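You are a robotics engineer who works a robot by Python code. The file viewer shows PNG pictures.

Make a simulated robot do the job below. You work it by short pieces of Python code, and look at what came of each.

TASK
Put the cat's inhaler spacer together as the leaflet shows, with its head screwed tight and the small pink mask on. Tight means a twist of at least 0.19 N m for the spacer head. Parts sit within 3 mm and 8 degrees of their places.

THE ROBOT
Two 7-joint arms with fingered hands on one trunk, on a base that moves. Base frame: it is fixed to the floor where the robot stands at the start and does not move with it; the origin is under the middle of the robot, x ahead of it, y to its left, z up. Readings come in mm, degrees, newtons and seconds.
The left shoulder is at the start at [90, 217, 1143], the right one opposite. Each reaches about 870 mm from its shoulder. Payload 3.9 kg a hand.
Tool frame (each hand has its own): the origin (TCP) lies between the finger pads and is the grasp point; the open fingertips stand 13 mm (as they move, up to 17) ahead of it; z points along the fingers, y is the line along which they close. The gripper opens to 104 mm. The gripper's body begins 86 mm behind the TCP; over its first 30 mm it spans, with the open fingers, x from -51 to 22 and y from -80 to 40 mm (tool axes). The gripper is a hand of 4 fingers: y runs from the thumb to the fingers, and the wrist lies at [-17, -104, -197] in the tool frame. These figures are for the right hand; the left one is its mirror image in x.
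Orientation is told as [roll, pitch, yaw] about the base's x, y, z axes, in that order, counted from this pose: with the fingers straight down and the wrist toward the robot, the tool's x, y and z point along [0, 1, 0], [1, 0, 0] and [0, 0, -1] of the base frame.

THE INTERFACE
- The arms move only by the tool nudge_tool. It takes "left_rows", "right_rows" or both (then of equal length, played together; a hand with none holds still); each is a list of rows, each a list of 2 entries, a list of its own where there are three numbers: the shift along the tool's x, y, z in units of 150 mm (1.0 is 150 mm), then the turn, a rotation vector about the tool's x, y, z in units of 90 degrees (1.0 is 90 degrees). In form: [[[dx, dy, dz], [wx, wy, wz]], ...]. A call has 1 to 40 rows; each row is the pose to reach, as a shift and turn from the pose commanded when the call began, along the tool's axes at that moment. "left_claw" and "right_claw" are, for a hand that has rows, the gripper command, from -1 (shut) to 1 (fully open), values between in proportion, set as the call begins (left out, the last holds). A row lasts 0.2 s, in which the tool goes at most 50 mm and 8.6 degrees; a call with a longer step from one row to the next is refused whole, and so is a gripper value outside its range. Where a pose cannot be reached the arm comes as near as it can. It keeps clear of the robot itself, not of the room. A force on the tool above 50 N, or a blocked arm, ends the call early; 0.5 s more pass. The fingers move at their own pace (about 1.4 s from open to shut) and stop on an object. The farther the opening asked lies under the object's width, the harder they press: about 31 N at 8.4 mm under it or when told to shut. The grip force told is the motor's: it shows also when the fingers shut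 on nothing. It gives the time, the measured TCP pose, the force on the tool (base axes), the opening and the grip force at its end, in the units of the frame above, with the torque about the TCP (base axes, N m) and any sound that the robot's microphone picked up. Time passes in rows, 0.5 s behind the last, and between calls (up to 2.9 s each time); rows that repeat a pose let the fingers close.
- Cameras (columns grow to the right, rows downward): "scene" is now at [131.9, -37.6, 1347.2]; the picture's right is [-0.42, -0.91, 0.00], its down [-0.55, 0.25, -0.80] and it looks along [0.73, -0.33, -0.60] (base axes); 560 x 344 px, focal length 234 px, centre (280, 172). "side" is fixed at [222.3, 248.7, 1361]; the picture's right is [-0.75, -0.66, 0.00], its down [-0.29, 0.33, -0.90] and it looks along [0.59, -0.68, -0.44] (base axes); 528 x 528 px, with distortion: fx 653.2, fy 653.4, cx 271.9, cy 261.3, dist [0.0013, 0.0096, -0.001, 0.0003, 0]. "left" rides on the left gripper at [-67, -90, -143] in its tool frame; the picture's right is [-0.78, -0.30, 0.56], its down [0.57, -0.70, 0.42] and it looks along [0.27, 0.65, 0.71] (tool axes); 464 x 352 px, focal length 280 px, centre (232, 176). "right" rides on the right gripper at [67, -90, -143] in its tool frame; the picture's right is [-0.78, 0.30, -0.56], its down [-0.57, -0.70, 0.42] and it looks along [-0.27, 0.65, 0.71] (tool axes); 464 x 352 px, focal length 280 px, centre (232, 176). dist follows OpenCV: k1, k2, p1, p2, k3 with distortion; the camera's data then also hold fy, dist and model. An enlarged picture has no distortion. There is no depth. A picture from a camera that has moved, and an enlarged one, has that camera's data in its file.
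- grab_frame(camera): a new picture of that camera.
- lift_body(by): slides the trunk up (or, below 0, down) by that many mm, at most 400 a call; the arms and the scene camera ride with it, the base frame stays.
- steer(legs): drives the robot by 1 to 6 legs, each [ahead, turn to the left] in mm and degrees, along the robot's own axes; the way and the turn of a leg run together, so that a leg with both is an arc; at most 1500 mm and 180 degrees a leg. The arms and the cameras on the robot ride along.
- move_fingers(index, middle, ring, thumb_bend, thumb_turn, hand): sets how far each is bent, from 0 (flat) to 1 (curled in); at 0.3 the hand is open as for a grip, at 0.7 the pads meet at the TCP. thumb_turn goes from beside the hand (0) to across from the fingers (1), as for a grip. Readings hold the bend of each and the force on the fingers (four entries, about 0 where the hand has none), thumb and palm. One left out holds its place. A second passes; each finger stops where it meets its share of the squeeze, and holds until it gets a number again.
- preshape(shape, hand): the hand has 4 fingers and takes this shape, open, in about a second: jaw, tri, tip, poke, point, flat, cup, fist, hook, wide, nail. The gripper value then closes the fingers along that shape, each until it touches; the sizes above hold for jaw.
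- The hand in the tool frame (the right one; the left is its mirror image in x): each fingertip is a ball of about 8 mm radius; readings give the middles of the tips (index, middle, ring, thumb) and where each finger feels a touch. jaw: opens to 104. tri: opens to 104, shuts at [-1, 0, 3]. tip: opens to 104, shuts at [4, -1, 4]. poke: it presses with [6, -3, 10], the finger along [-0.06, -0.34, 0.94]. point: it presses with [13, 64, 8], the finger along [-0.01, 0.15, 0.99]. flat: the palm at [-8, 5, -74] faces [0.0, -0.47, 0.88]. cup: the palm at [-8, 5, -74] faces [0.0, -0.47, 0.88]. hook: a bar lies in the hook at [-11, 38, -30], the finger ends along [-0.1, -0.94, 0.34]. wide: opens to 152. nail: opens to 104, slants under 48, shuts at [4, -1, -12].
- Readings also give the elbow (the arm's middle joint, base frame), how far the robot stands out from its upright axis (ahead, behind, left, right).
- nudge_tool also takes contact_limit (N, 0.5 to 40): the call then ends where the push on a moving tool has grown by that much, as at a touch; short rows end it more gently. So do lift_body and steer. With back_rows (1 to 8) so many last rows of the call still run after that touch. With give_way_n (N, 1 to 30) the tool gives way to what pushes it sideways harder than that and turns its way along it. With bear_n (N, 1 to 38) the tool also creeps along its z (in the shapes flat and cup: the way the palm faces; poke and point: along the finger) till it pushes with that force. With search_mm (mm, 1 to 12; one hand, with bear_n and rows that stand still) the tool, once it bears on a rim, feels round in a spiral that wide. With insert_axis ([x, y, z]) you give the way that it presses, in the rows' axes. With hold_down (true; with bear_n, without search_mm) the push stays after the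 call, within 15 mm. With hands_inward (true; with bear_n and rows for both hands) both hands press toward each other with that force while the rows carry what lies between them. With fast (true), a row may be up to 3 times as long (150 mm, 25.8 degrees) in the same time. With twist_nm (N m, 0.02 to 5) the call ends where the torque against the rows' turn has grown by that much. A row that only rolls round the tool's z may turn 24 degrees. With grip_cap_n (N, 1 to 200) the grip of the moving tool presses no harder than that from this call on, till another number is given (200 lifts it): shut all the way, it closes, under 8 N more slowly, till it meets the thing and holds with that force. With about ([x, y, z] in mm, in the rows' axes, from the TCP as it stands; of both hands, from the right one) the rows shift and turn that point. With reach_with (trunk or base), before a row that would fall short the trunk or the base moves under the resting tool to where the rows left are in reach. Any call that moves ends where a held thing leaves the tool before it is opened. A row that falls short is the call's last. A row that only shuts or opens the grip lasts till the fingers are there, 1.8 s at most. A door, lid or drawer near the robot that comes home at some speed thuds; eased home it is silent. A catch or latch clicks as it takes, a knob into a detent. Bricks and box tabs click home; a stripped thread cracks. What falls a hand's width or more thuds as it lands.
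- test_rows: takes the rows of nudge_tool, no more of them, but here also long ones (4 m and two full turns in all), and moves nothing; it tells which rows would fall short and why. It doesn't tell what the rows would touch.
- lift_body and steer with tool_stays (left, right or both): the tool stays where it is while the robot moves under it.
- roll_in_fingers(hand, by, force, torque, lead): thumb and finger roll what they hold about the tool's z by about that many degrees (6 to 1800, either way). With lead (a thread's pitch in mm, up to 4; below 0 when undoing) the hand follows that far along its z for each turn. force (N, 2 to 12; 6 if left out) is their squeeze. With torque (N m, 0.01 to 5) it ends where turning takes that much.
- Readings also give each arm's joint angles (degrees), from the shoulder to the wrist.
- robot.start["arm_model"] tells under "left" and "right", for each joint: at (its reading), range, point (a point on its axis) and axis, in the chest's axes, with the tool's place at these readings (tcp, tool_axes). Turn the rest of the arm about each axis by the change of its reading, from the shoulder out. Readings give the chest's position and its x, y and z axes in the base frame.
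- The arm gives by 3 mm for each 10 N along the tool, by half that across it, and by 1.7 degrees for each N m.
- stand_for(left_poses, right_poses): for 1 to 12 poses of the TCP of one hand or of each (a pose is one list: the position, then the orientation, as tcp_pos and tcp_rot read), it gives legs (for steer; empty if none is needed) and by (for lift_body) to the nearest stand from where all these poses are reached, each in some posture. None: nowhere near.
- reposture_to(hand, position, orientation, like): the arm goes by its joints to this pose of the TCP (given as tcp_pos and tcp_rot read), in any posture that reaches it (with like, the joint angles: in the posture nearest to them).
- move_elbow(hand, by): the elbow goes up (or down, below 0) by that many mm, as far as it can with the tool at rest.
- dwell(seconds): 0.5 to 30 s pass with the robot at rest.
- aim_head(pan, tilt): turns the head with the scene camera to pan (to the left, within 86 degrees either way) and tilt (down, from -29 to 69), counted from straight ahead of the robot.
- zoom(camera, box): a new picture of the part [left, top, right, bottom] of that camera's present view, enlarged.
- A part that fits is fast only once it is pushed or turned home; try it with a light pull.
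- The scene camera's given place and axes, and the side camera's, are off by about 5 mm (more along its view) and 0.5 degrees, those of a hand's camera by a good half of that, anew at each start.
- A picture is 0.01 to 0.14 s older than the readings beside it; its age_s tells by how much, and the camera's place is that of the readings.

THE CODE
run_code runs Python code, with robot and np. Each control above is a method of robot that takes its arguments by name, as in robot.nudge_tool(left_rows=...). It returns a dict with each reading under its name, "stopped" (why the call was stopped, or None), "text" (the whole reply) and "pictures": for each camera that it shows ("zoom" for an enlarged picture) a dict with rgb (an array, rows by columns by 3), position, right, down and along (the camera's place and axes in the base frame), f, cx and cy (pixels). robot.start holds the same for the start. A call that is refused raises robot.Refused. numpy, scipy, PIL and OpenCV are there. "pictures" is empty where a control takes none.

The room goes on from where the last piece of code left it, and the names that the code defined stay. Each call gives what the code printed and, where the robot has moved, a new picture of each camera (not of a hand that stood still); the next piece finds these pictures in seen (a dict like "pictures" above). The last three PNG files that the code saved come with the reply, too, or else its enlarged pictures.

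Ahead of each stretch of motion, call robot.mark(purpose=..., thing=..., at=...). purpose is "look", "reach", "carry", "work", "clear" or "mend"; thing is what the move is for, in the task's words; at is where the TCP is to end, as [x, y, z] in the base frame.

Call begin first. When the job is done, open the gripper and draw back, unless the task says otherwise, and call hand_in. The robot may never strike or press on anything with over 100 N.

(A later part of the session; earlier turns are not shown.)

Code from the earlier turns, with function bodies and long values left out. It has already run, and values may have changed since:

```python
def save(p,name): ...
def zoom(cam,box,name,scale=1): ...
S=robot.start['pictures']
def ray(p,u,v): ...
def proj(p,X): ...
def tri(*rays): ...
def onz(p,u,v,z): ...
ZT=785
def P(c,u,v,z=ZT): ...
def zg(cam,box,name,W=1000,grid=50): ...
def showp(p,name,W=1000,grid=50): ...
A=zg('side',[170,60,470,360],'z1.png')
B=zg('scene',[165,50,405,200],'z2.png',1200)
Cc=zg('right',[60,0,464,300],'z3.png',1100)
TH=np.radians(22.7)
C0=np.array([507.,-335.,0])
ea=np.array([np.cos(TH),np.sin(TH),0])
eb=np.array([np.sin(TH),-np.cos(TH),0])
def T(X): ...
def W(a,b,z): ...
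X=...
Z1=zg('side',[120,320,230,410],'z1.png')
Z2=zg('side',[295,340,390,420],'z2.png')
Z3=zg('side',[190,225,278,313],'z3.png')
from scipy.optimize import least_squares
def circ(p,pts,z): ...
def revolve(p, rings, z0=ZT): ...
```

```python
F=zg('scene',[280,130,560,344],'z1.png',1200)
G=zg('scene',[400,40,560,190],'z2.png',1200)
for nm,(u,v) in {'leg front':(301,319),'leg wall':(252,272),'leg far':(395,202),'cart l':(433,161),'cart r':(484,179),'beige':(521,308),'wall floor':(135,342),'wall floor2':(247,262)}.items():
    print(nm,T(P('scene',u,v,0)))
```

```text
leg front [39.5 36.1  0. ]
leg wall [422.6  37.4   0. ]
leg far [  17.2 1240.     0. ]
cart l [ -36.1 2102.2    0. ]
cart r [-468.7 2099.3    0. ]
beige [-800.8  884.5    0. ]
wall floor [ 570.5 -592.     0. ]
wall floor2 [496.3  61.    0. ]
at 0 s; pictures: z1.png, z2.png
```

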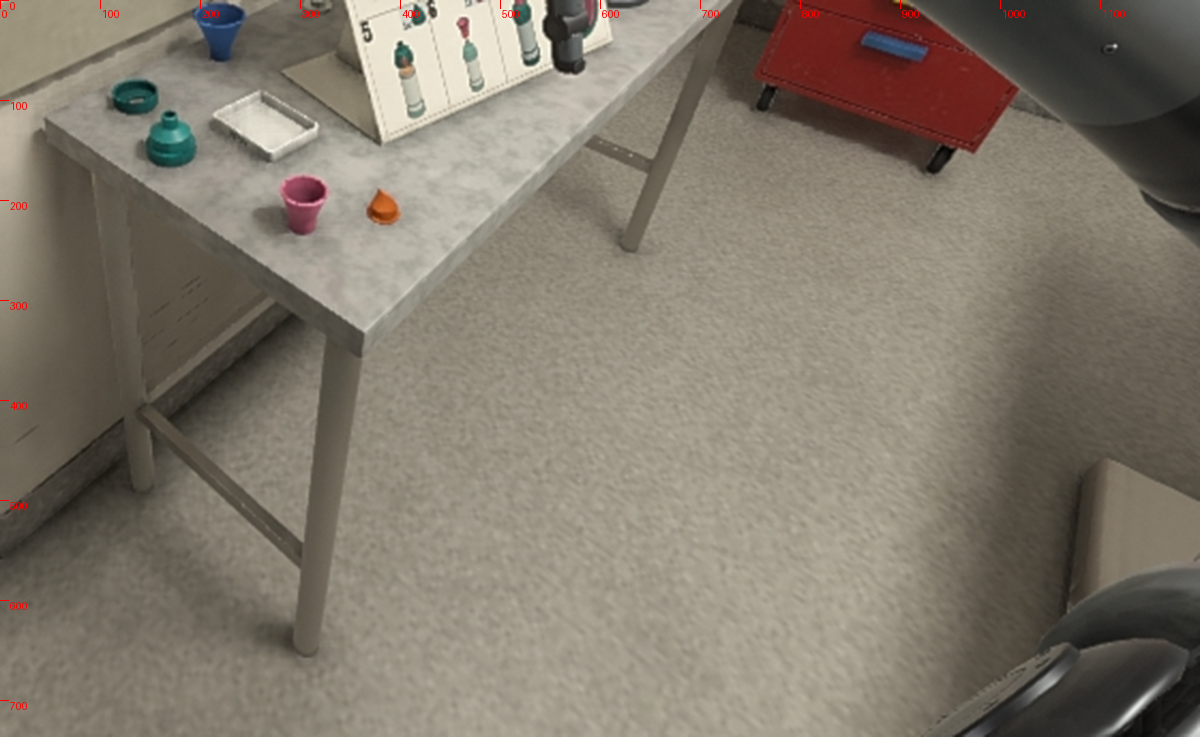

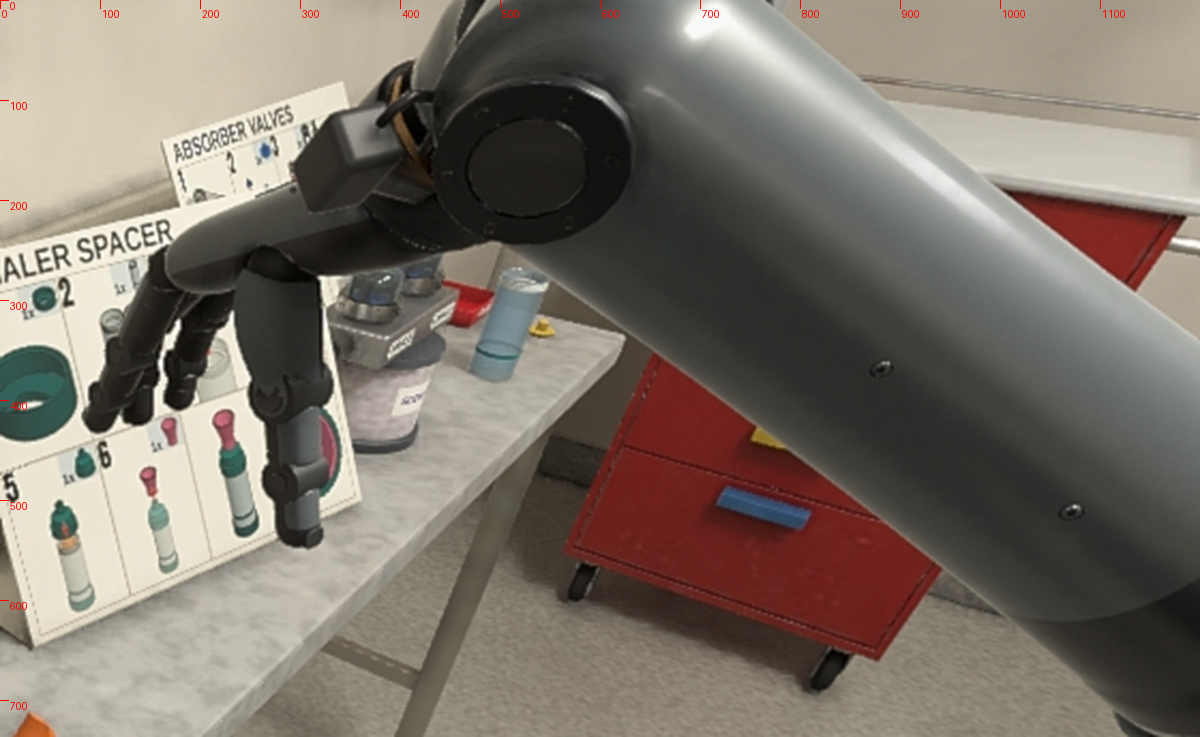

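```python
robot.mark(purpose='look',thing='aisle to the spacer tube',at=[476,-376,1109])
r=robot.aim_head(pan=-68,tilt=48)
H=showp(robot.grab_frame(camera='scene')['pictures']['scene'],'z1.png',1200)
print({k:v for k,v in H.items() if k!='rgb'})
```

```text
{'position': array([  80.7,  -75.3, 1330.4]), 'right': array([-0.9, -0.4,  0. ]), 'down': array([-0.3,  0.7, -0.7]), 'along': array([ 0.3, -0.6, -0.7]), 'f': 501.85714285714283, 'cx': 600.0, 'cy': 368.57142857142856, 'age_s': 0.045}
at 2 s; pictures: scene, side, z1.png
```

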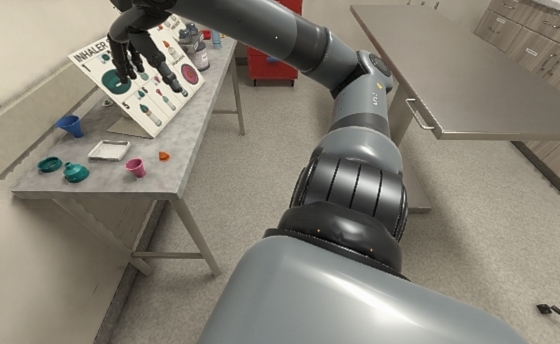

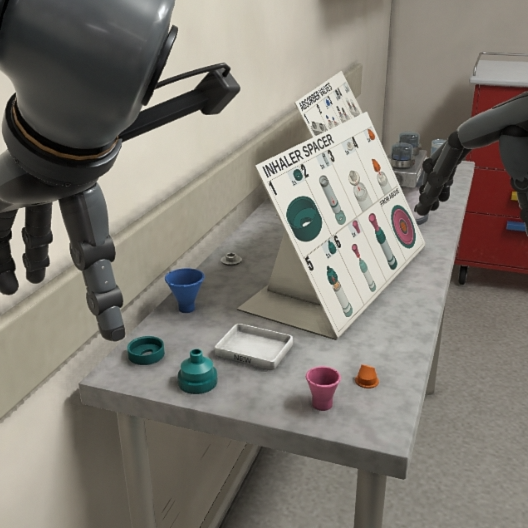

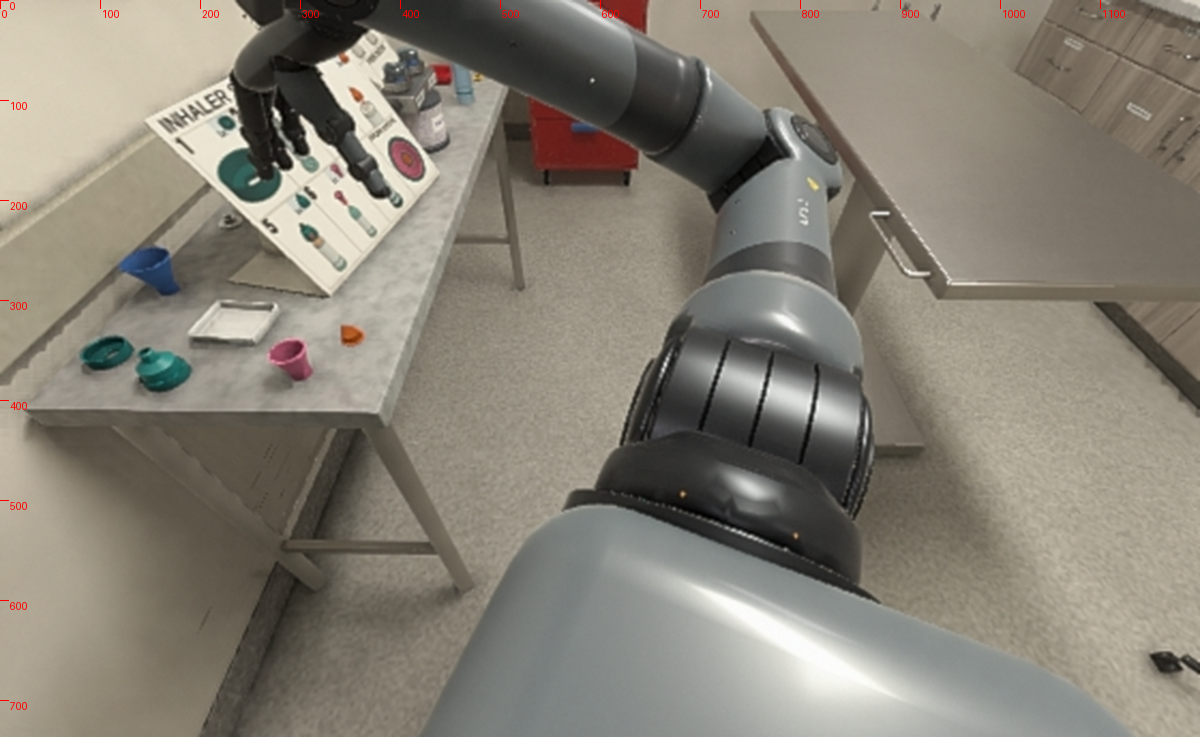

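```python
for z in (750,800,850,900,950):
    print(z,T(onz(H,948,284,z)),T(onz(H,751,12,z)),T(onz(H,872,214,z)),T(onz(H,905,275,z)),T(onz(H,1199,287,z)))
print('pedestal',T(onz(H,922,452,0)),T(onz(H,875,455,0)))
print('table',T(onz(H,380,414,785)),T(onz(H,507,88,785)),T(onz(H,25,409,785)),T(onz(H,465,588,0)),T(onz(H,521,289,0)))
print('tube',T(onz(H,465,101,785)))
E=zg('scene',[330,0,560,220],'z1.png',1200)
print(r['text'])
for nm,pose in {'tube top-down':list(W(111,1194,920))+[0,0,-40],'seat':list(W(418,465,797))+[0,0,-45]}.items():
    try:
        q=robot.stand_for(left_poses=[pose]); print(nm,q)
    except Exception as e: print(nm,e)
```

```text
750 [-937.9  317.7  750. ] [-967.8 2162.1  750. ] [-887.4  556.1  750. ] [-870.3  345.   750. ] [-1390.4   304.3   750. ]
800 [-882.4  255.5  800. ] [-909.6 1941.   800. ] [-836.2  473.4  800. ] [-820.5  280.5  800. ] [-1295.9   243.3   800. ]
850 [-826.8  193.4  850. ] [-851.5 1720.   850. ] [-785.   390.7  850. ] [-770.8  215.9  850. ] [-1201.4   182.2   850. ]
900 [-771.3  131.2  900. ] [-793.4 1498.9  900. ] [-733.8  308.   900. ] [-721.1  151.4  900. ] [-1106.8   121.2   900. ]
950 [-715.7   69.   950. ] [-735.3 1277.8  950. ] [-682.6  225.2  950. ] [-671.4   86.9  950. ] [-1012.3    60.2   950. ]
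pedestal [-1300.2   431.3     0. ] [-1150.4   422.1     0. ]
table [ -0.5   5.9 785. ] [ -37.9 1191.8  785. ] [485.1  19.5 785. ] [47.4 39.   0. ] [  17.2 1236.5    0. ]
tube [  68.6 1094.9  785. ]
t: 1.5
left_tcp_pos: [621.4, 26.9, 1126.2]
left_tcp_rot: [-0.1, 0.1, -0.1]
left_wrist_force: [0.1, -0.3, 0.4]
left_wrist_torque: [0.03, 0.01, 0.0]
left_gripper_width: 103.7
left_gripper_force: 0.1
left_shape: jaw
left_bend: [0.3, 0.3, 0.3, 0.3, 0.98]
left_finger forces: [0.0, 0.1, 0.0, 0.0, 0.0, 0.2]
left_fingertips: [[-12.0, 58.7, 3.3], [11.2, 60.1, 4.6], [34.1, 60.4, 0.8], [-0.3, -59.6, 1.2]]
left_joint angles: [93.7, 46.8, -54.7, 79.1, -111.7, 90.2, -131.0]
left_elbow: [352.1, 324.8, 1211.1]
right_tcp_pos: [475.9, -375.5, 1109.0]
right_tcp_rot: [0.0, 0.0, 0.1]
right_wrist_force: [0.2, 0.2, -0.9]
right_wrist_torque: [-0.01, 0.01, 0.0]
right_gripper_width: 103.2
right_gripper_force: 0.0
right_shape: jaw
right_bend: [0.3, 0.3, 0.3, 0.3, 0.98]
right_finger forces: [0.1, 0.0, 0.1, 0.0, 0.0, 0.0]
right_fingertips: [[12.4, 58.0, 2.7], [-11.5, 59.8, 4.0], [-34.8, 58.6, 0.4], [0.4, -59.8, 1.5]]
right_joint angles: [2.6, 85.3, 30.0, 126.7, 83.8, -88.9, 34.8]
right_elbow: [99.8, -512.4, 1120.0]
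trunk travel left (down, up): [-575.0, 365.0]
robot x, y, heading: [-0.8, -2.9, -0.0]
stands out: [699.0, 240.0, 398.0, 582.0]
chest position: [-0.1, 0.7, 1121.7]
chest axes: [[1.0, 0.0, -0.0002], [0.0, 1.0, 0.0001], [0.0002, -0.0001, 1.0]]
head pan, tilt: [-67.9, 48.1]
tube top-down {'stopped': None, 'text': 'legs: [[0.0, -61.9], [1275.0, 0.0], [0.0, 61.9]]\nby: 0.0', 'legs': [[0.0, -61.9], [1275.0, 0.0], [0.0, 61.9]], 'by': 0.0, 'pictures': {}}
seat {'stopped': None, 'text': 'legs: [[0.0, -56.3], [811.2, 0.0], [0.0, 56.3]]\nby: 0.0', 'legs': [[0.0, -56.3], [811.2, 0.0], [0.0, 56.3]], 'by': 0.0, 'pictures': {}}
at 2 s; pictures: scene, side, z1.png
```

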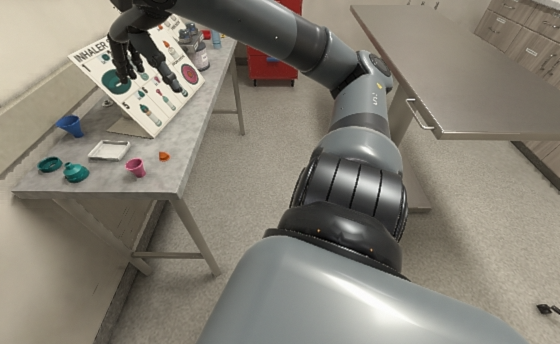

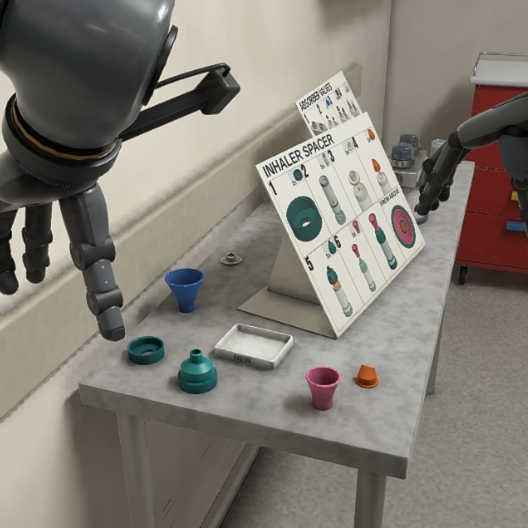

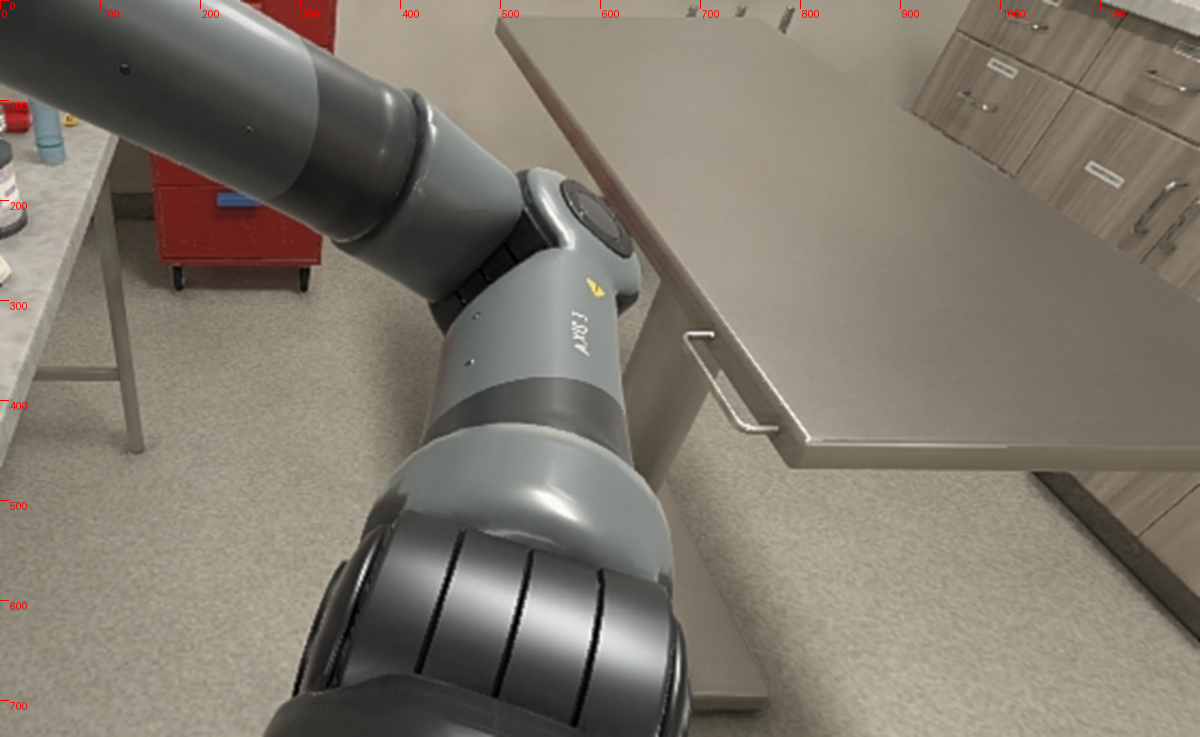

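```python
robot.mark(purpose='reach',thing='spacer tube',at=[1040,-1350,920])
robot.aim_head(pan=20,tilt=33)
r=robot.steer(legs=[[0,-68.3]])
def brief(r,hands=('left','right')):
    print('t',r['t'],'stopped',r['stopped'],'robot',r['robot x, y, heading'],'T',T(list(r['robot x, y, heading'][:2])+[0])[:2],'psi',round(22.7-r['robot x, y, heading'][2],1),'chest z',r['chest position'][2])
    for h in hands:
        print(h,'tcp',r[h+'_tcp_pos'],'T',T(r[h+'_tcp_pos']),'rot',r[h+'_tcp_rot'],'F',r[h+'_wrist_force'],'M',r[h+'_wrist_torque'],'w',r[h+'_gripper_width'],'g',r[h+'_gripper_force'],'ff',r[h+'_finger forces'])
        print('   q',r[h+'_joint angles'],'elbow T',T(r[h+'_elbow']))
brief(r)
H2=showp(robot.grab_frame(camera='scene')['pictures']['scene'],'z1.png',1200)
```

```text
t 7.1 stopped None robot [-3.1, 1.0, -70.5] T [-340.9 -506.8] psi 93.2 chest z 1121.7
left tcp [233.4, -577.1, 1126.0] T [-345.8  117.8 1126. ] rot [0.1, 0.0, -70.4] F [0.9, -0.1, 0.2] M [0.0, 0.07, -0.03] w 103.7 g 0.1 ff [0.1, 0.0, 0.0, 0.0, 0.0, 0.1]
   q [93.7, 46.8, -54.7, 79.0, -111.7, 90.2, -131.0] elbow T [ -35.5 -134.4 1213.3]
right tcp [-194.1, -573.7, 1110.1] T [-738.9  -50.3 1110.1] rot [0.0, 0.0, -70.4] F [-0.3, 0.3, 0.1] M [0.0, 0.03, 0.01] w 103.2 g 0.0 ff [0.0, 0.0, 0.0, 0.1, 0.0, 0.0]
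   q [2.6, 85.2, 30.0, 126.8, 83.8, -88.9, 34.9] elbow T [-854.  -431.8 1115.6]
at 7 s; pictures: scene, right, left, side, z1.png
```

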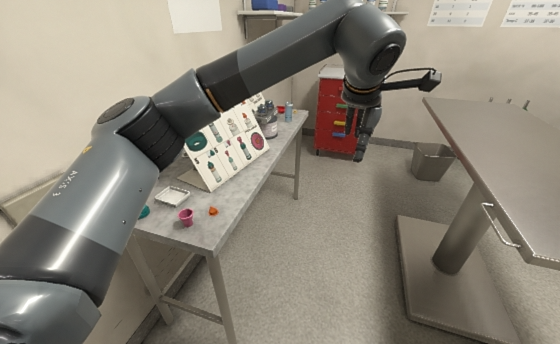

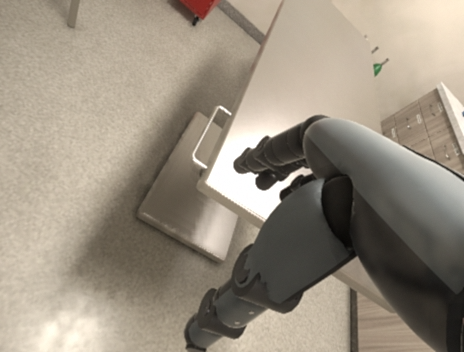

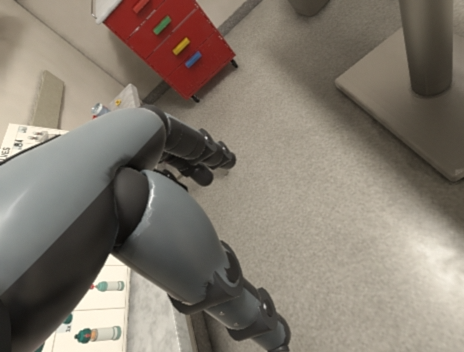

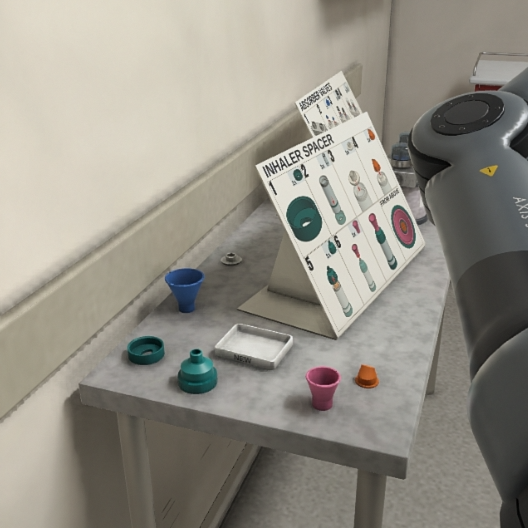

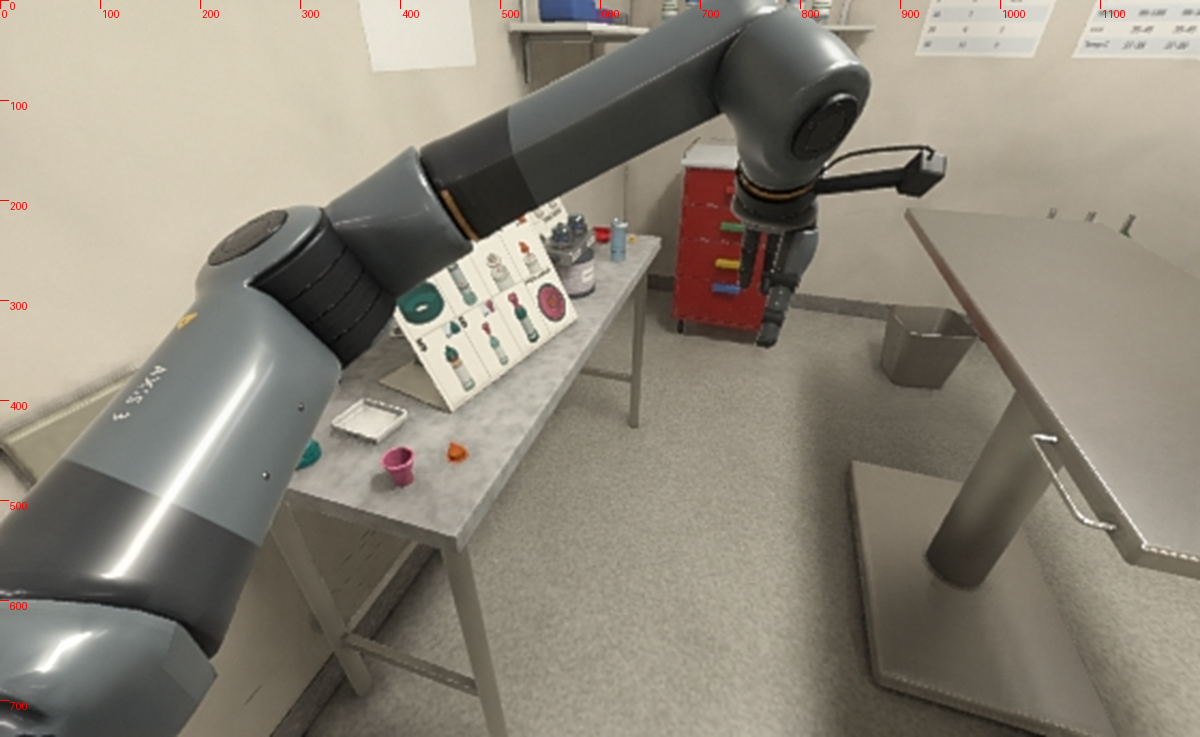

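```python
R1=seen['right']; L1=seen['left']
X,e=tri(ray(R1,202,181),ray(H2,1143,546),ray(H,948,284)); print('exam corner',T(X),e)
X,e=tri(ray(R1,193,157),ray(H2,1085,522),ray(H,905,275)); print('handle',T(X),e)
print('plate',T(onz(H2,877,686,0)),T(onz(H2,851,463,35)),T(onz(R1,138,216,0)))
print('table',T(onz(H2,457,538,785)),T(onz(H2,661,237,785)),'leg',T(onz(H2,634,427,0)),'tube',T(onz(H2,619,258,785)))
K=zg('scene',[245,85,325,140],'z1.png',1200)
print(r['stands out'])
```

```text
exam corner [-766.2  127.   904.7] [1.2, 2.3, 1.2]
handle [-741.1  175.5  882.3] [0.5, 1.8, 1.7]
plate [-799.3  428.8    0. ] [-812.2 1225.4   35. ] [-810.   439.2    0. ]
table [  2.8   6.3 785. ] [ -21.  1333.3  785. ] leg [  21.6 1235.1    0. ] tube [  66.2 1095.4  785. ]
[699.0, 236.0, 399.0, 581.0]
at 7 s; pictures: z1.png
```

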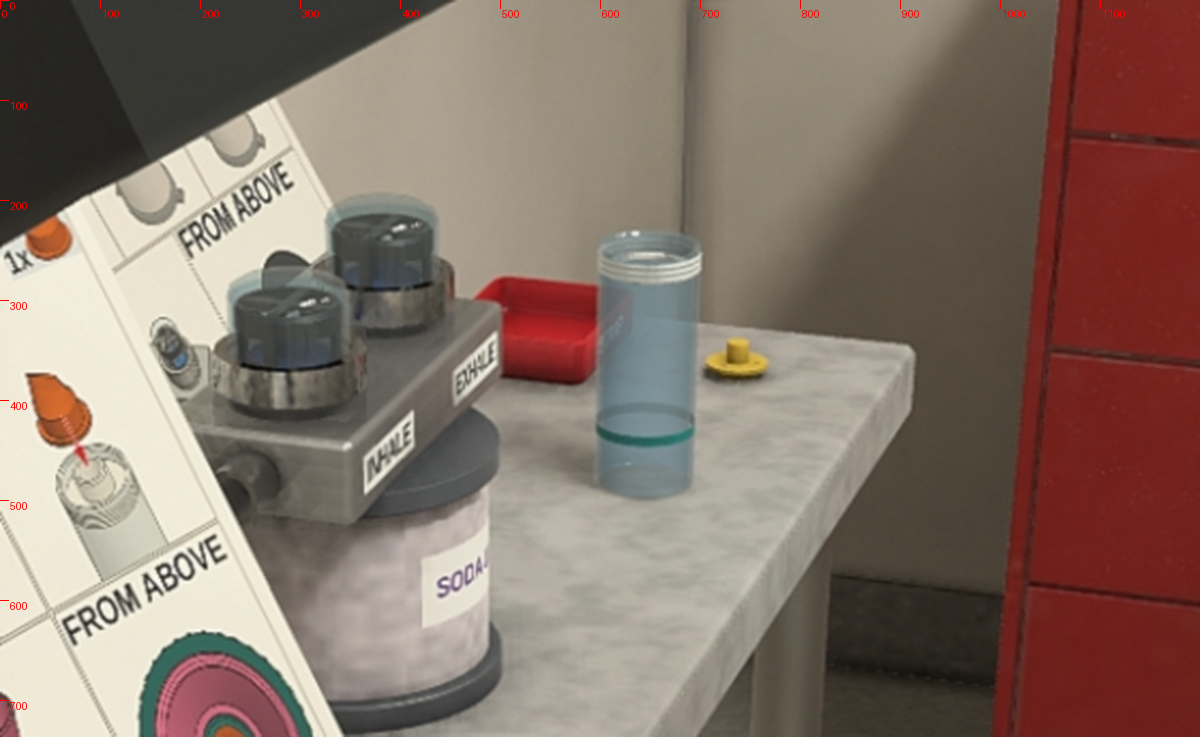

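```python
from scipy.spatial.transform import Rotation as Rot, Slerp
AM=robot.start['arm_model']
R0=np.array([[0,1,0],[1,0,0],[0,0,-1.]]).T
def rpy2R(r): return Rot.from_euler('xyz',r,degrees=True).as_matrix()@R0
def R2rpy(R): return Rot.from_matrix(R@R0.T).as_euler('xyz',degrees=True)
def rod(a,t):
    K=np.array([[0,-a[2],a[1]],[a[2],0,-a[0]],[-a[1],a[0],0]]); return np.eye(3)+np.sin(t)*K+(1-np.cos(t))*K@K
def fk(h,q):
    m=AM[h]; R=np.eye(3); t=np.zeros(3); pts=[];axs=[]
    for i in range(7):
        p=np.array(m['point'][i]); a=np.array(m['axis'][i]); a=a/np.linalg.norm(a)
        pts.append(R@p+t); axs.append(R@a)
        Ri=rod(a,np.radians(q[i]-m['at'][i])); t=t+R@(p-Ri@p); R=R@Ri
    return R@np.array(m['tcp'])+t, R@np.array(m['tool_axes']).T, np.array(pts), np.array(axs)
def chest(a,b,psi,z):
    return W(a,b,z), Rot.from_euler('z',22.7-psi,degrees=True).as_matrix()
def chest_of(r): return np.array(r['chest position']), np.array(r['chest axes']).T
def fkw(h,q,ch):
    p,R,pts,ax=fk(h,q); return ch[0]+ch[1]@p, ch[1]@R, pts@ch[1].T+ch[0]
def ik(h,pos,R,ch,q0,it=60):
    pl=ch[1].T@(np.array(pos)-ch[0]); Rl=ch[1].T@R; q=np.array(q0,float); rg=np.array(AM[h]['range'])
    for k in range(it):
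        p,Rc,pts,ax=fk(h,q)
        e=np.r_[(pl-p)/300,Rot.from_matrix(Rl@Rc.T).as_rotvec()]
        if np.abs(e).max()<3e-4: break
        J=np.vstack([np.cross(ax,p-pts).T/300,ax.T])
        dq=np.degrees(J.T@np.linalg.solve(J@J.T+1e-3*np.eye(6),e)); dq*=min(1,15/np.abs(dq).max())
        q=np.clip(q+dq,rg[:,0]+1,rg[:,1]-1)
    return q,np.abs(e).max()
def margin(h,q):
    rg=np.array(AM[h]['range']); return np.minimum(q-rg[:,0],rg[:,1]-q).min()
def down(psi): return rpy2R([0,0,22.7-psi])
ch=chest_of(r)
for h in ('left','right'):
    p,R,pts=fkw(h,r[h+'_joint angles'],ch); print(p,r[h+'_tcp_pos'],R2rpy(R),r[h+'_tcp_rot'],pts[3],r[h+'_elbow'])
def follow(h,q,ch,p0,Ra,p1,Rb,n=15):
    sl=Slerp([0,1],Rot.from_matrix([Ra,Rb])); mm=999
    for s in np.linspace(0,1,n+1)[1:]:
        q,e=ik(h,p0+(p1-p0)*s,sl(s).as_matrix(),ch,q); mm=min(mm,margin(h,q))
    return q,e,mm
q0=np.array(r['left_joint angles'])
for bc in (560,660,760):
  for psi in (90,60,30):
    for z in (1122,1250):
        ch=chest(-380,bc,91,z); p0,Ra,_=fkw('left',q0,ch)
        q,e,mm=follow('left',q0,ch,p0,Ra,W(70,1100,905),down(psi)); pts=fkw('left',q,ch)[2]
        print(bc,psi,z,q,round(e,4),round(mm),'elbow',T(pts[3]))
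```

```text
[ 233.1 -575.8 1126. ] [233.4, -577.1, 1126.0] [ -0.1   0.1 -70.4] [0.1, 0.0, -70.4] [ 422.2 -223.4 1211.1] [422.4, -224.7, 1213.3]
[-194.  -572.7 1109. ] [-194.1, -573.7, 1110.1] [  0.    0.  -70.4] [0.0, 0.0, -70.4] [-448.8 -265.2 1113.9] [-447.5, -266.2, 1115.6]
560 90 1122 [  34.4  109.2  -54.    96.2  -71.7   32.9 -171. ] 0.1363 1 elbow [ 117.6  672.3 1209.7]
560 90 1250 [  23.3   94.6  -51.6   88.8  -85.1   24.1 -171. ] 0.0822 1 elbow [ 126.2  697.7 1265.4]
560 60 1122 [  48.7  106.4  -59.5  102.6 -106.2   50.7 -124.9] 0.0 25 elbow [ 117.3  686.2 1206.1]
560 60 1250 [  42.    94.4  -65.2   97.  -123.    42.5 -112.7] 0.0 26 elbow [ 120.   721.8 1280.6]
560 30 1122 [  56.5   97.4  -61.3  101.2 -117.2   76.3  -93.4] 0.0 23 elbow [ 114.4  725.8 1185.6]
560 30 1250 [  48.3   86.9  -66.9   95.3 -128.6   67.3  -84. ] 0.0 25 elbow [ 110.1  755.4 1262.4]
660 90 1122 [ 110.3  133.7 -126.9  113.   -86.5   40.  -171. ] 0.1636 1 elbow [ 108.4  662.7 1176.3]
660 90 1250 [  50.7  113.   -95.4  107.1  -77.3    7.3 -171. ] 0.1322 1 elbow [ 117.8  752.8 1340.8]
660 60 1122 [  46.7  127.2  -66.3  121.1 -103.4   39.3 -120.6] 0.0 20 elbow [  91.5  707.6 1267.7]
660 60 1250 [  37.2  110.4  -69.4  116.1 -131.5   36.8  -97.7] 0.0 21 elbow [ 118.3  766.1 1337. ]
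660 30 1122 [  52.2  117.3  -63.6  121.2 -113.    68.7  -87. ] 0.0 21 elbow [ 108.4  743.4 1239.3]
660 30 1250 [  42.8  102.5  -69.7  115.4 -130.8   63.6  -73.2] 0.0 22 elbow [ 121.5  795.2 1310.2]
760 90 1122 [  96.2  146.  -118.2  127.1  -82.9   41.3 -171. ] 0.2119 1 elbow [  77.8  699.8 1185.3]
760 90 1250 [  12.1  127.5  -67.3  119.4 -106.6   -6.4 -145.5] 0.0001 12 elbow [  87.7  837.7 1405.5]
760 60 1122 [  54.   146.   -82.9  135.9 -101.7   29.  -128.4] 0.0444 1 elbow [  45.9  727.9 1293.8]
760 60 1250 [  36.1  124.9  -78.7  132.5 -148.5   31.7  -80.1] 0.0001 7 elbow [  97.4  819.5 1387.4]
760 30 1122 [  51.4  139.4  -70.6  138.3 -111.8   56.9  -85.5] 0.0 5 elbow [  62.8  757.7 1291.1]
760 30 1250 [  38.   117.2  -74.8  132.2 -137.7   57.8  -62.3] 0.0 7 elbow [ 110.8  843.5 1360.9]
at 7 s; pictures: none, as the robot has not moved
```

```python
robot.mark(purpose='reach',thing='spacer tube',at=list(W(70,1100,905)))
r=robot.steer(legs=[[1100,3.0]])
brief(r); print(r['stands out'])
K=zg('scene',[60,60,360,344],'z1.png',1200)
```

```text
t 12.9 stopped None robot [400.3, -1022.9, -66.7] T [-363.9  593.4] psi 89.4 chest z 1121.8
left tcp [670.3, -1582.4, 1128.4] T [-330.7 1213.8 1128.4] rot [0.0, 0.0, -66.6] F [-0.2, 0.2, 0.0] M [0.02, 0.0, -0.01] w 103.7 g 0.0 ff [0.0, 0.1, 0.0, 0.0, 0.0, 0.0]
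   q [93.7, 46.8, -54.7, 79.0, -111.7, 90.2, -131.0] elbow T [ -38.2  941.7 1211.7]
right tcp [244.7, -1607.7, 1110.3] T [-733.1 1072.9 1110.3] rot [-0.1, -0.1, -66.6] F [-0.2, 0.5, -0.9] M [-0.03, 0.0, 0.0] w 103.2 g 0.1 ff [0.0, 0.1, 0.0, 0.0, 0.0, 0.0]
   q [2.6, 85.3, 30.0, 126.8, 83.8, -89.0, 34.9] elbow T [-873.9  700.5 1112.7]
[698.0, 243.0, 398.0, 582.0]
at 13 s; pictures: scene, right, left, side, z1.png
```

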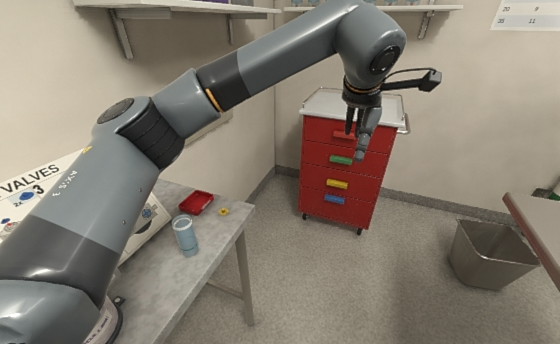

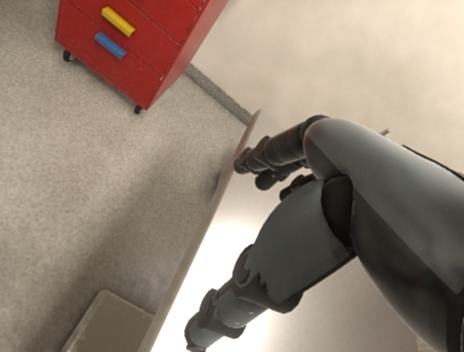

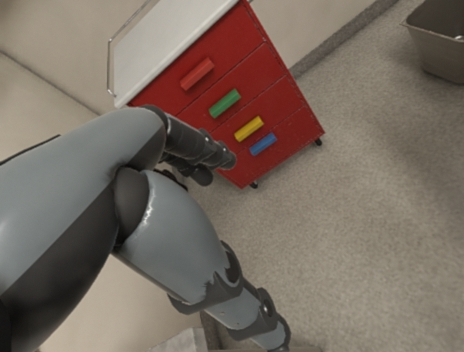

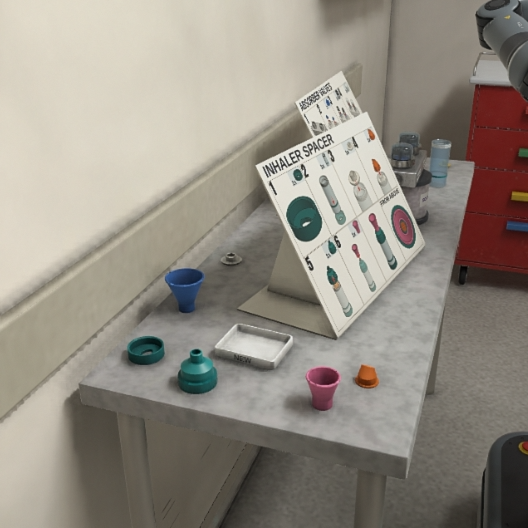

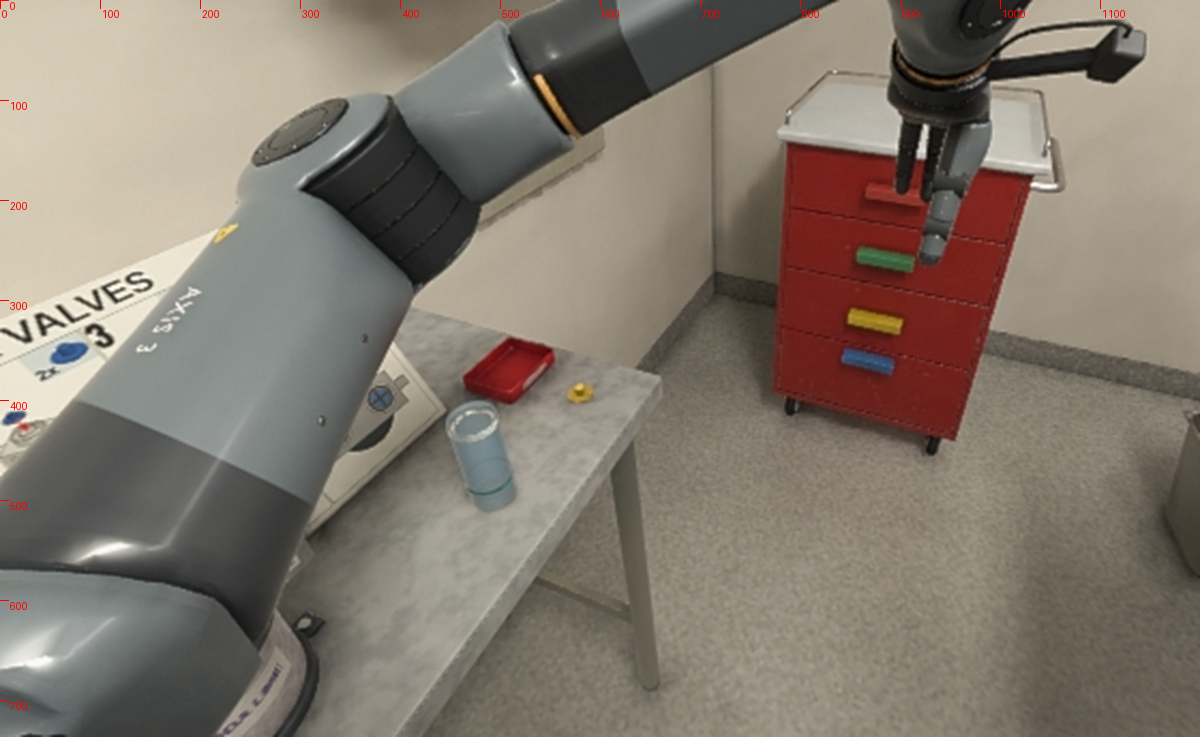

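```python
K1=zg('scene',[150,205,222,265],'z1.png',1200)
K2=zg('side',[400,120,488,208],'z2.png',1000)
K3=zg('side',[400,400,528,528],'z3.png',800)
```

```text
at 13 s; pictures: z1.png, z2.png, z3.png
```

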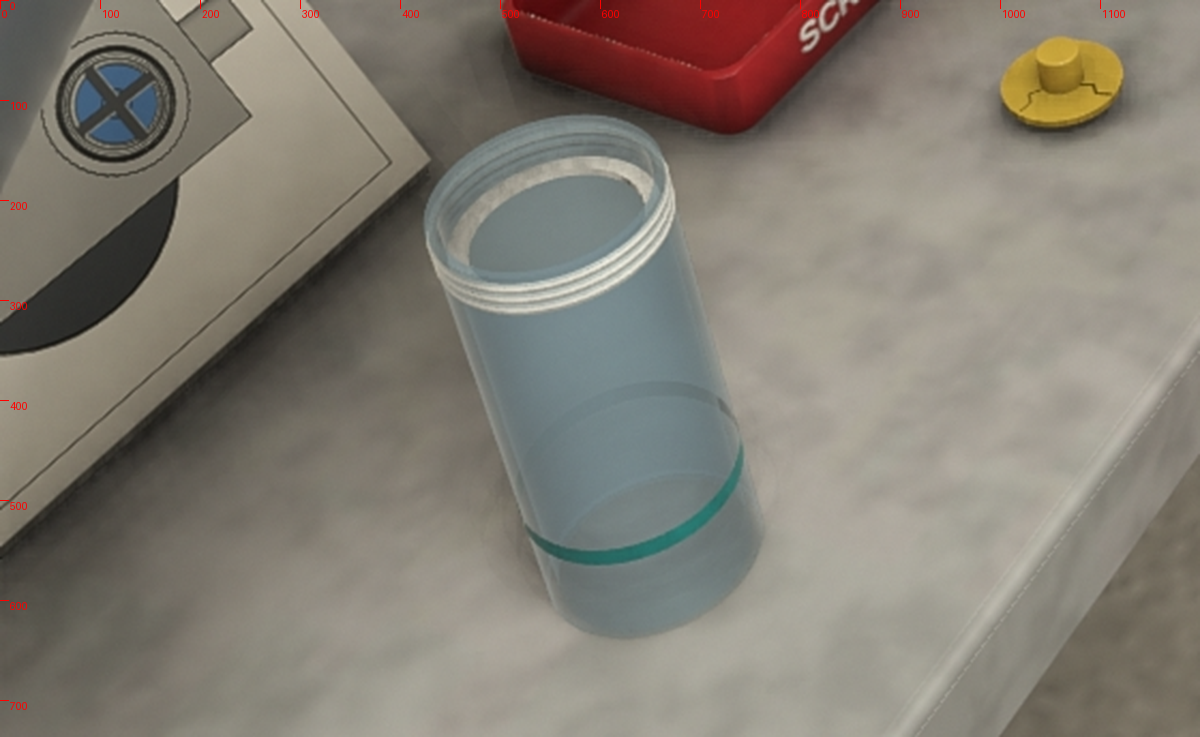

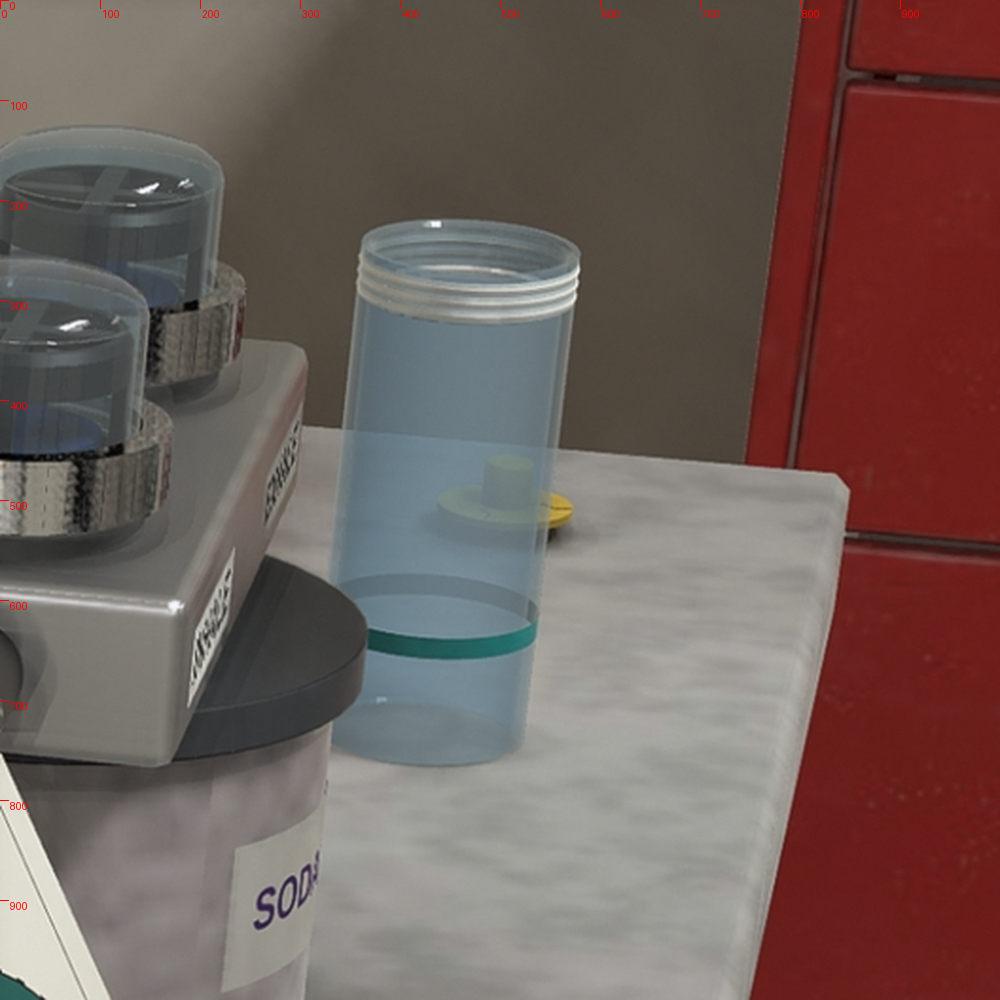

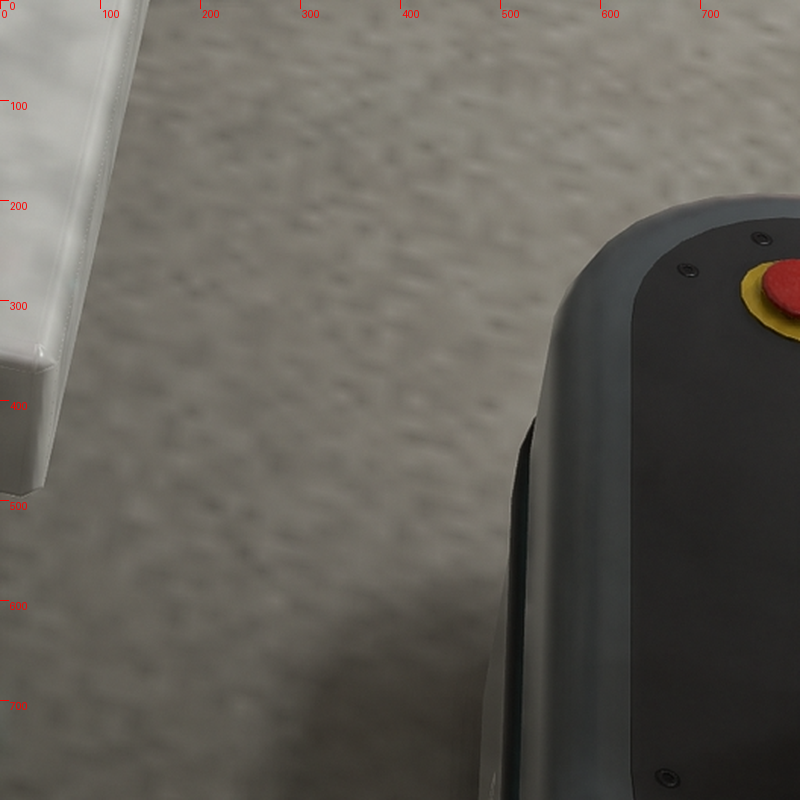

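```python
t1=revolve(K1,[[(553,605),(580,629),(630,637),(700,617),(745,578),(763,535)],[(424,225),(470,155),(580,114),(640,128),(667,168),(620,240),(500,282),(445,268)],[(470,258),(500,205),(580,175),(630,183),(646,207)],[(447,245),(490,190),(580,156),(635,166),(654,190)]])
print(t1,T(list(t1['c'])+[0]))
X,e=tri(ray(K1,546,198),ray(K2,471,248)); print('top',X,T(X),e)
X,e=tri(ray(K1,656,556),ray(K2,422,733)); print('bot',X,T(X),e)
for z in (150,250,300,350):
    print(z,'left edge',T(onz(K3,555,325,z)),'front',T(onz(K3,760,195,z)),'skirt',T(onz(K3,480,790,z)))
SC=seen['scene']
print('shelf'); 
for nm,(uv1,uv2) in {'br':((129,57),(0,0))}.items():
    o,d=ray(SC,*uv1); s=(500-T(o)[0])/(d@ea); print(T(o+s*d))
for uv in [(110,8),(228,40),(281,7),(75,3)]:
    o,d=ray(SC,*uv)
    print(uv,[T(o+(aa-T(o)[0])/(d@ea)*d) for aa in (500,250)])
```

```text
{'c': array([  986.5, -1284.6]), 'd': array([49.7, 50. , 37.1, 43.4]), 'h': array([  0. , 117.3, 105.3, 108. ]), 'res': 0.6} [  75.9 1061.1    0. ]
top [  977.4 -1282.8   905.9] [  68.2 1055.9  905.9] [2.9, 2.9]
bot [  975.6 -1281.8   790.9] [  66.9 1054.3  790.9] [3.2, 3.2]
150 left edge [-163.   804.1  150. ] front [-246.7  918.6  150. ] skirt [-144.1  538.2  150. ]
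250 left edge [-152.6  684.2  250. ] front [-229.4  789.2  250. ] skirt [-135.3  440.2  250. ]
300 left edge [-147.4  624.2  300. ] front [-220.8  724.5  300. ] skirt [-130.9  391.2  300. ]
350 left edge [-142.2  564.2  350. ] front [-212.1  659.8  350. ] skirt [-126.5  342.2  350. ]
shelf
[ 500.  1404.2 1241.9]
(110, 8) [array([ 500. , 1392. , 1384.8]), array([ 250. , 1192.6, 1375.3])]
(228, 40) [array([ 500. , 2077.4, 1255. ]), array([ 250. , 1671.7, 1284.6])]
(281, 7) [array([ 500. , 2954.2, 1442. ]), array([ 250. , 2284.6, 1415.3])]
(75, 3) [array([ 500. , 1288.2, 1393. ]), array([ 250. , 1120. , 1381.1])]
at 13 s; pictures: none, as the robot has not moved
```

```python
last=r
def pose(h,r=None):
    r=r or last; return np.array(r[h+'_tcp_pos'],float), rpy2R(r[h+'_tcp_rot'])
def path(p0,Ra,wps,v=40.,w=7.5,blend=0.25):
    # smooth path through waypoints; v mm and w degrees a row at most
    Ps=[np.array(p0,float)]+[np.array(p,float) for p,_ in wps]; Rs=[Ra]+[R for _,R in wps]
    d=[max(np.linalg.norm(Ps[i+1]-Ps[i])/v,np.degrees(Rot.from_matrix(Rs[i+1]@Rs[i].T).magnitude())/w,1e-3) for i in range(len(wps))]
    s=np.r_[0,np.cumsum(d)]; L=s[-1]; sl=Slerp(s,Rot.from_matrix(Rs)); Ps=np.array(Ps)
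    n=int(np.ceil(L+2)); tt=np.arange(1,n+1); ramp=min(2.,n/2)
    vel=np.minimum(1,np.minimum((tt-.5)/ramp,(n-tt+.5)/ramp)); u=np.cumsum(vel)/vel.sum()*L
    out=[]
    for x in u:
        x=min(x,L); b=min(blend*4,x,L-x) if len(wps)>1 else 0
        xs=np.clip(x+np.linspace(-b,b,9),0,L)
        out.append((np.array([np.interp(xs,s,Ps[:,k]).mean() for k in range(3)]),sl(x).as_matrix()))
    return out
def torows(p0,Ra,poses):
    return [[[float(x) for x in Ra.T@(p-p0)/150],[float(x) for x in Rot.from_matrix(Ra.T@R).as_rotvec()/(np.pi/2)]] for p,R in poses]
def plan(h,wps,**k):
    p0,Ra=pose(h); return torows(p0,Ra,path(p0,Ra,wps,**k))
def do(hands=None,**k):
    global last
    last=robot.nudge_tool(**k); brief(last,hands or [h for h in ('left','right') if h+'_rows' in k])
    for l in last['text'].split('\n'):
        if not any(l.startswith(x) for x in ('t:','left_','right_','trunk','robot x','stands','chest','head pan')): print('  >>',l)
    return last
def sim(h,wps,q=None,ch=None,**k):
    q=np.array(last[h+'_joint angles']) if q is None else q; ch=ch or chest_of(last); p0,Ra,_=fkw(h,q,ch); out=[]
    for p,R in path(p0,Ra,wps,**k):
        q,e=ik(h,p,R,ch,q); out.append((q,e,fkw(h,q,ch)[2]))
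    return out
tube=W(72,1058,0)
wps=[(W(-20,1100,1060),down(58)),(tube+[0,0,965],down(45))]
o=sim('left',wps)
for q,e,pts in o[::3]+[o[-1]]: print(q,round(e,4),T(pts[3]),T(pts[5]))
rows=plan('left',wps); print(len(rows)); print(robot.test_rows(left_rows=rows)['text'])
robot.mark(purpose='reach',thing='spacer tube',at=list(tube+[0,0,887]))
last=robot.preshape(shape='tri',hand='left'); print(last['left_fingertips'],last['left_bend'])
do(left_rows=rows,left_claw=0.7)
print(last['left_fingertips'])
```

```text
[  93.    48.4  -54.5   80.8 -111.6   90.6 -130.1] 0.0 [ -29.6  939.1 1210.3] [-307.4 1106.4 1320.9]
[  85.3   65.9  -52.    97.  -109.5   92.8 -122.5] 0.0 [  48.8  888.9 1200.6] [-225.7 1068.5 1299.4]
[  75.6   86.   -48.7  108.5 -105.5   89.8 -118.7] 0.0 [ 110.   804.7 1202.3] [-136.3 1030.9 1276. ]
[  65.   106.4  -49.2  114.6 -100.9   79.1 -116.6] 0.0 [ 130.6  708.9 1224.8] [ -52.   998.  1241.3]
[  56.3  117.4  -57.1  118.1 -104.    66.1 -108.6] 0.0 [ 124.7  662.2 1242.9] [   4.8  974.2 1168.3]
[  55.6  118.   -57.9  118.1 -104.6   65.1 -107.8] 0.0 [ 124.1  660.  1244. ] [  10.   972.2 1161.5]
14
every row is in reach
left fingertips at the last pose, as now bent (base frame): [[1033.0, -1317.0, 960.0], [1042.0, -1296.0, 959.0], [1051.0, -1274.0, 963.0], [927.0, -1261.0, 962.0]]
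[[-12.0, 58.7, 3.3], [11.2, 60.1, 4.6], [30.0, -8.3, -49.4], [-0.3, -59.6, 1.2]] [0.3, 0.3, 0.92, 0.3, 0.98]
t 17.1 stopped None robot [400.3, -1022.8, -66.7] T [-363.9  593.3] psi 89.4 chest z 1121.8
left tcp [981.4, -1281.6, 963.5] T [  72.4 1056.3  963.5] rot [-0.1, -0.1, -22.2] F [-0.9, 0.4, -0.2] M [-0.01, 0.01, -0.01] w 87.8 g 0.1 ff [0.0, 0.0, 0.1, 0.1, 0.0, 0.1]
   q [54.8, 118.1, -57.5, 118.3, -104.7, 64.6, -107.4] elbow T [ 123.1  657.8 1242.7]
  >> left joints allow a turn about the tool's z of: [40.0, -310.0]
[[-13.0, 52.2, 4.1], [10.9, 52.0, 3.2], [30.3, -7.4, -53.5], [0.3, -53.5, 3.9]]
at 17 s; pictures: scene, left, side
```

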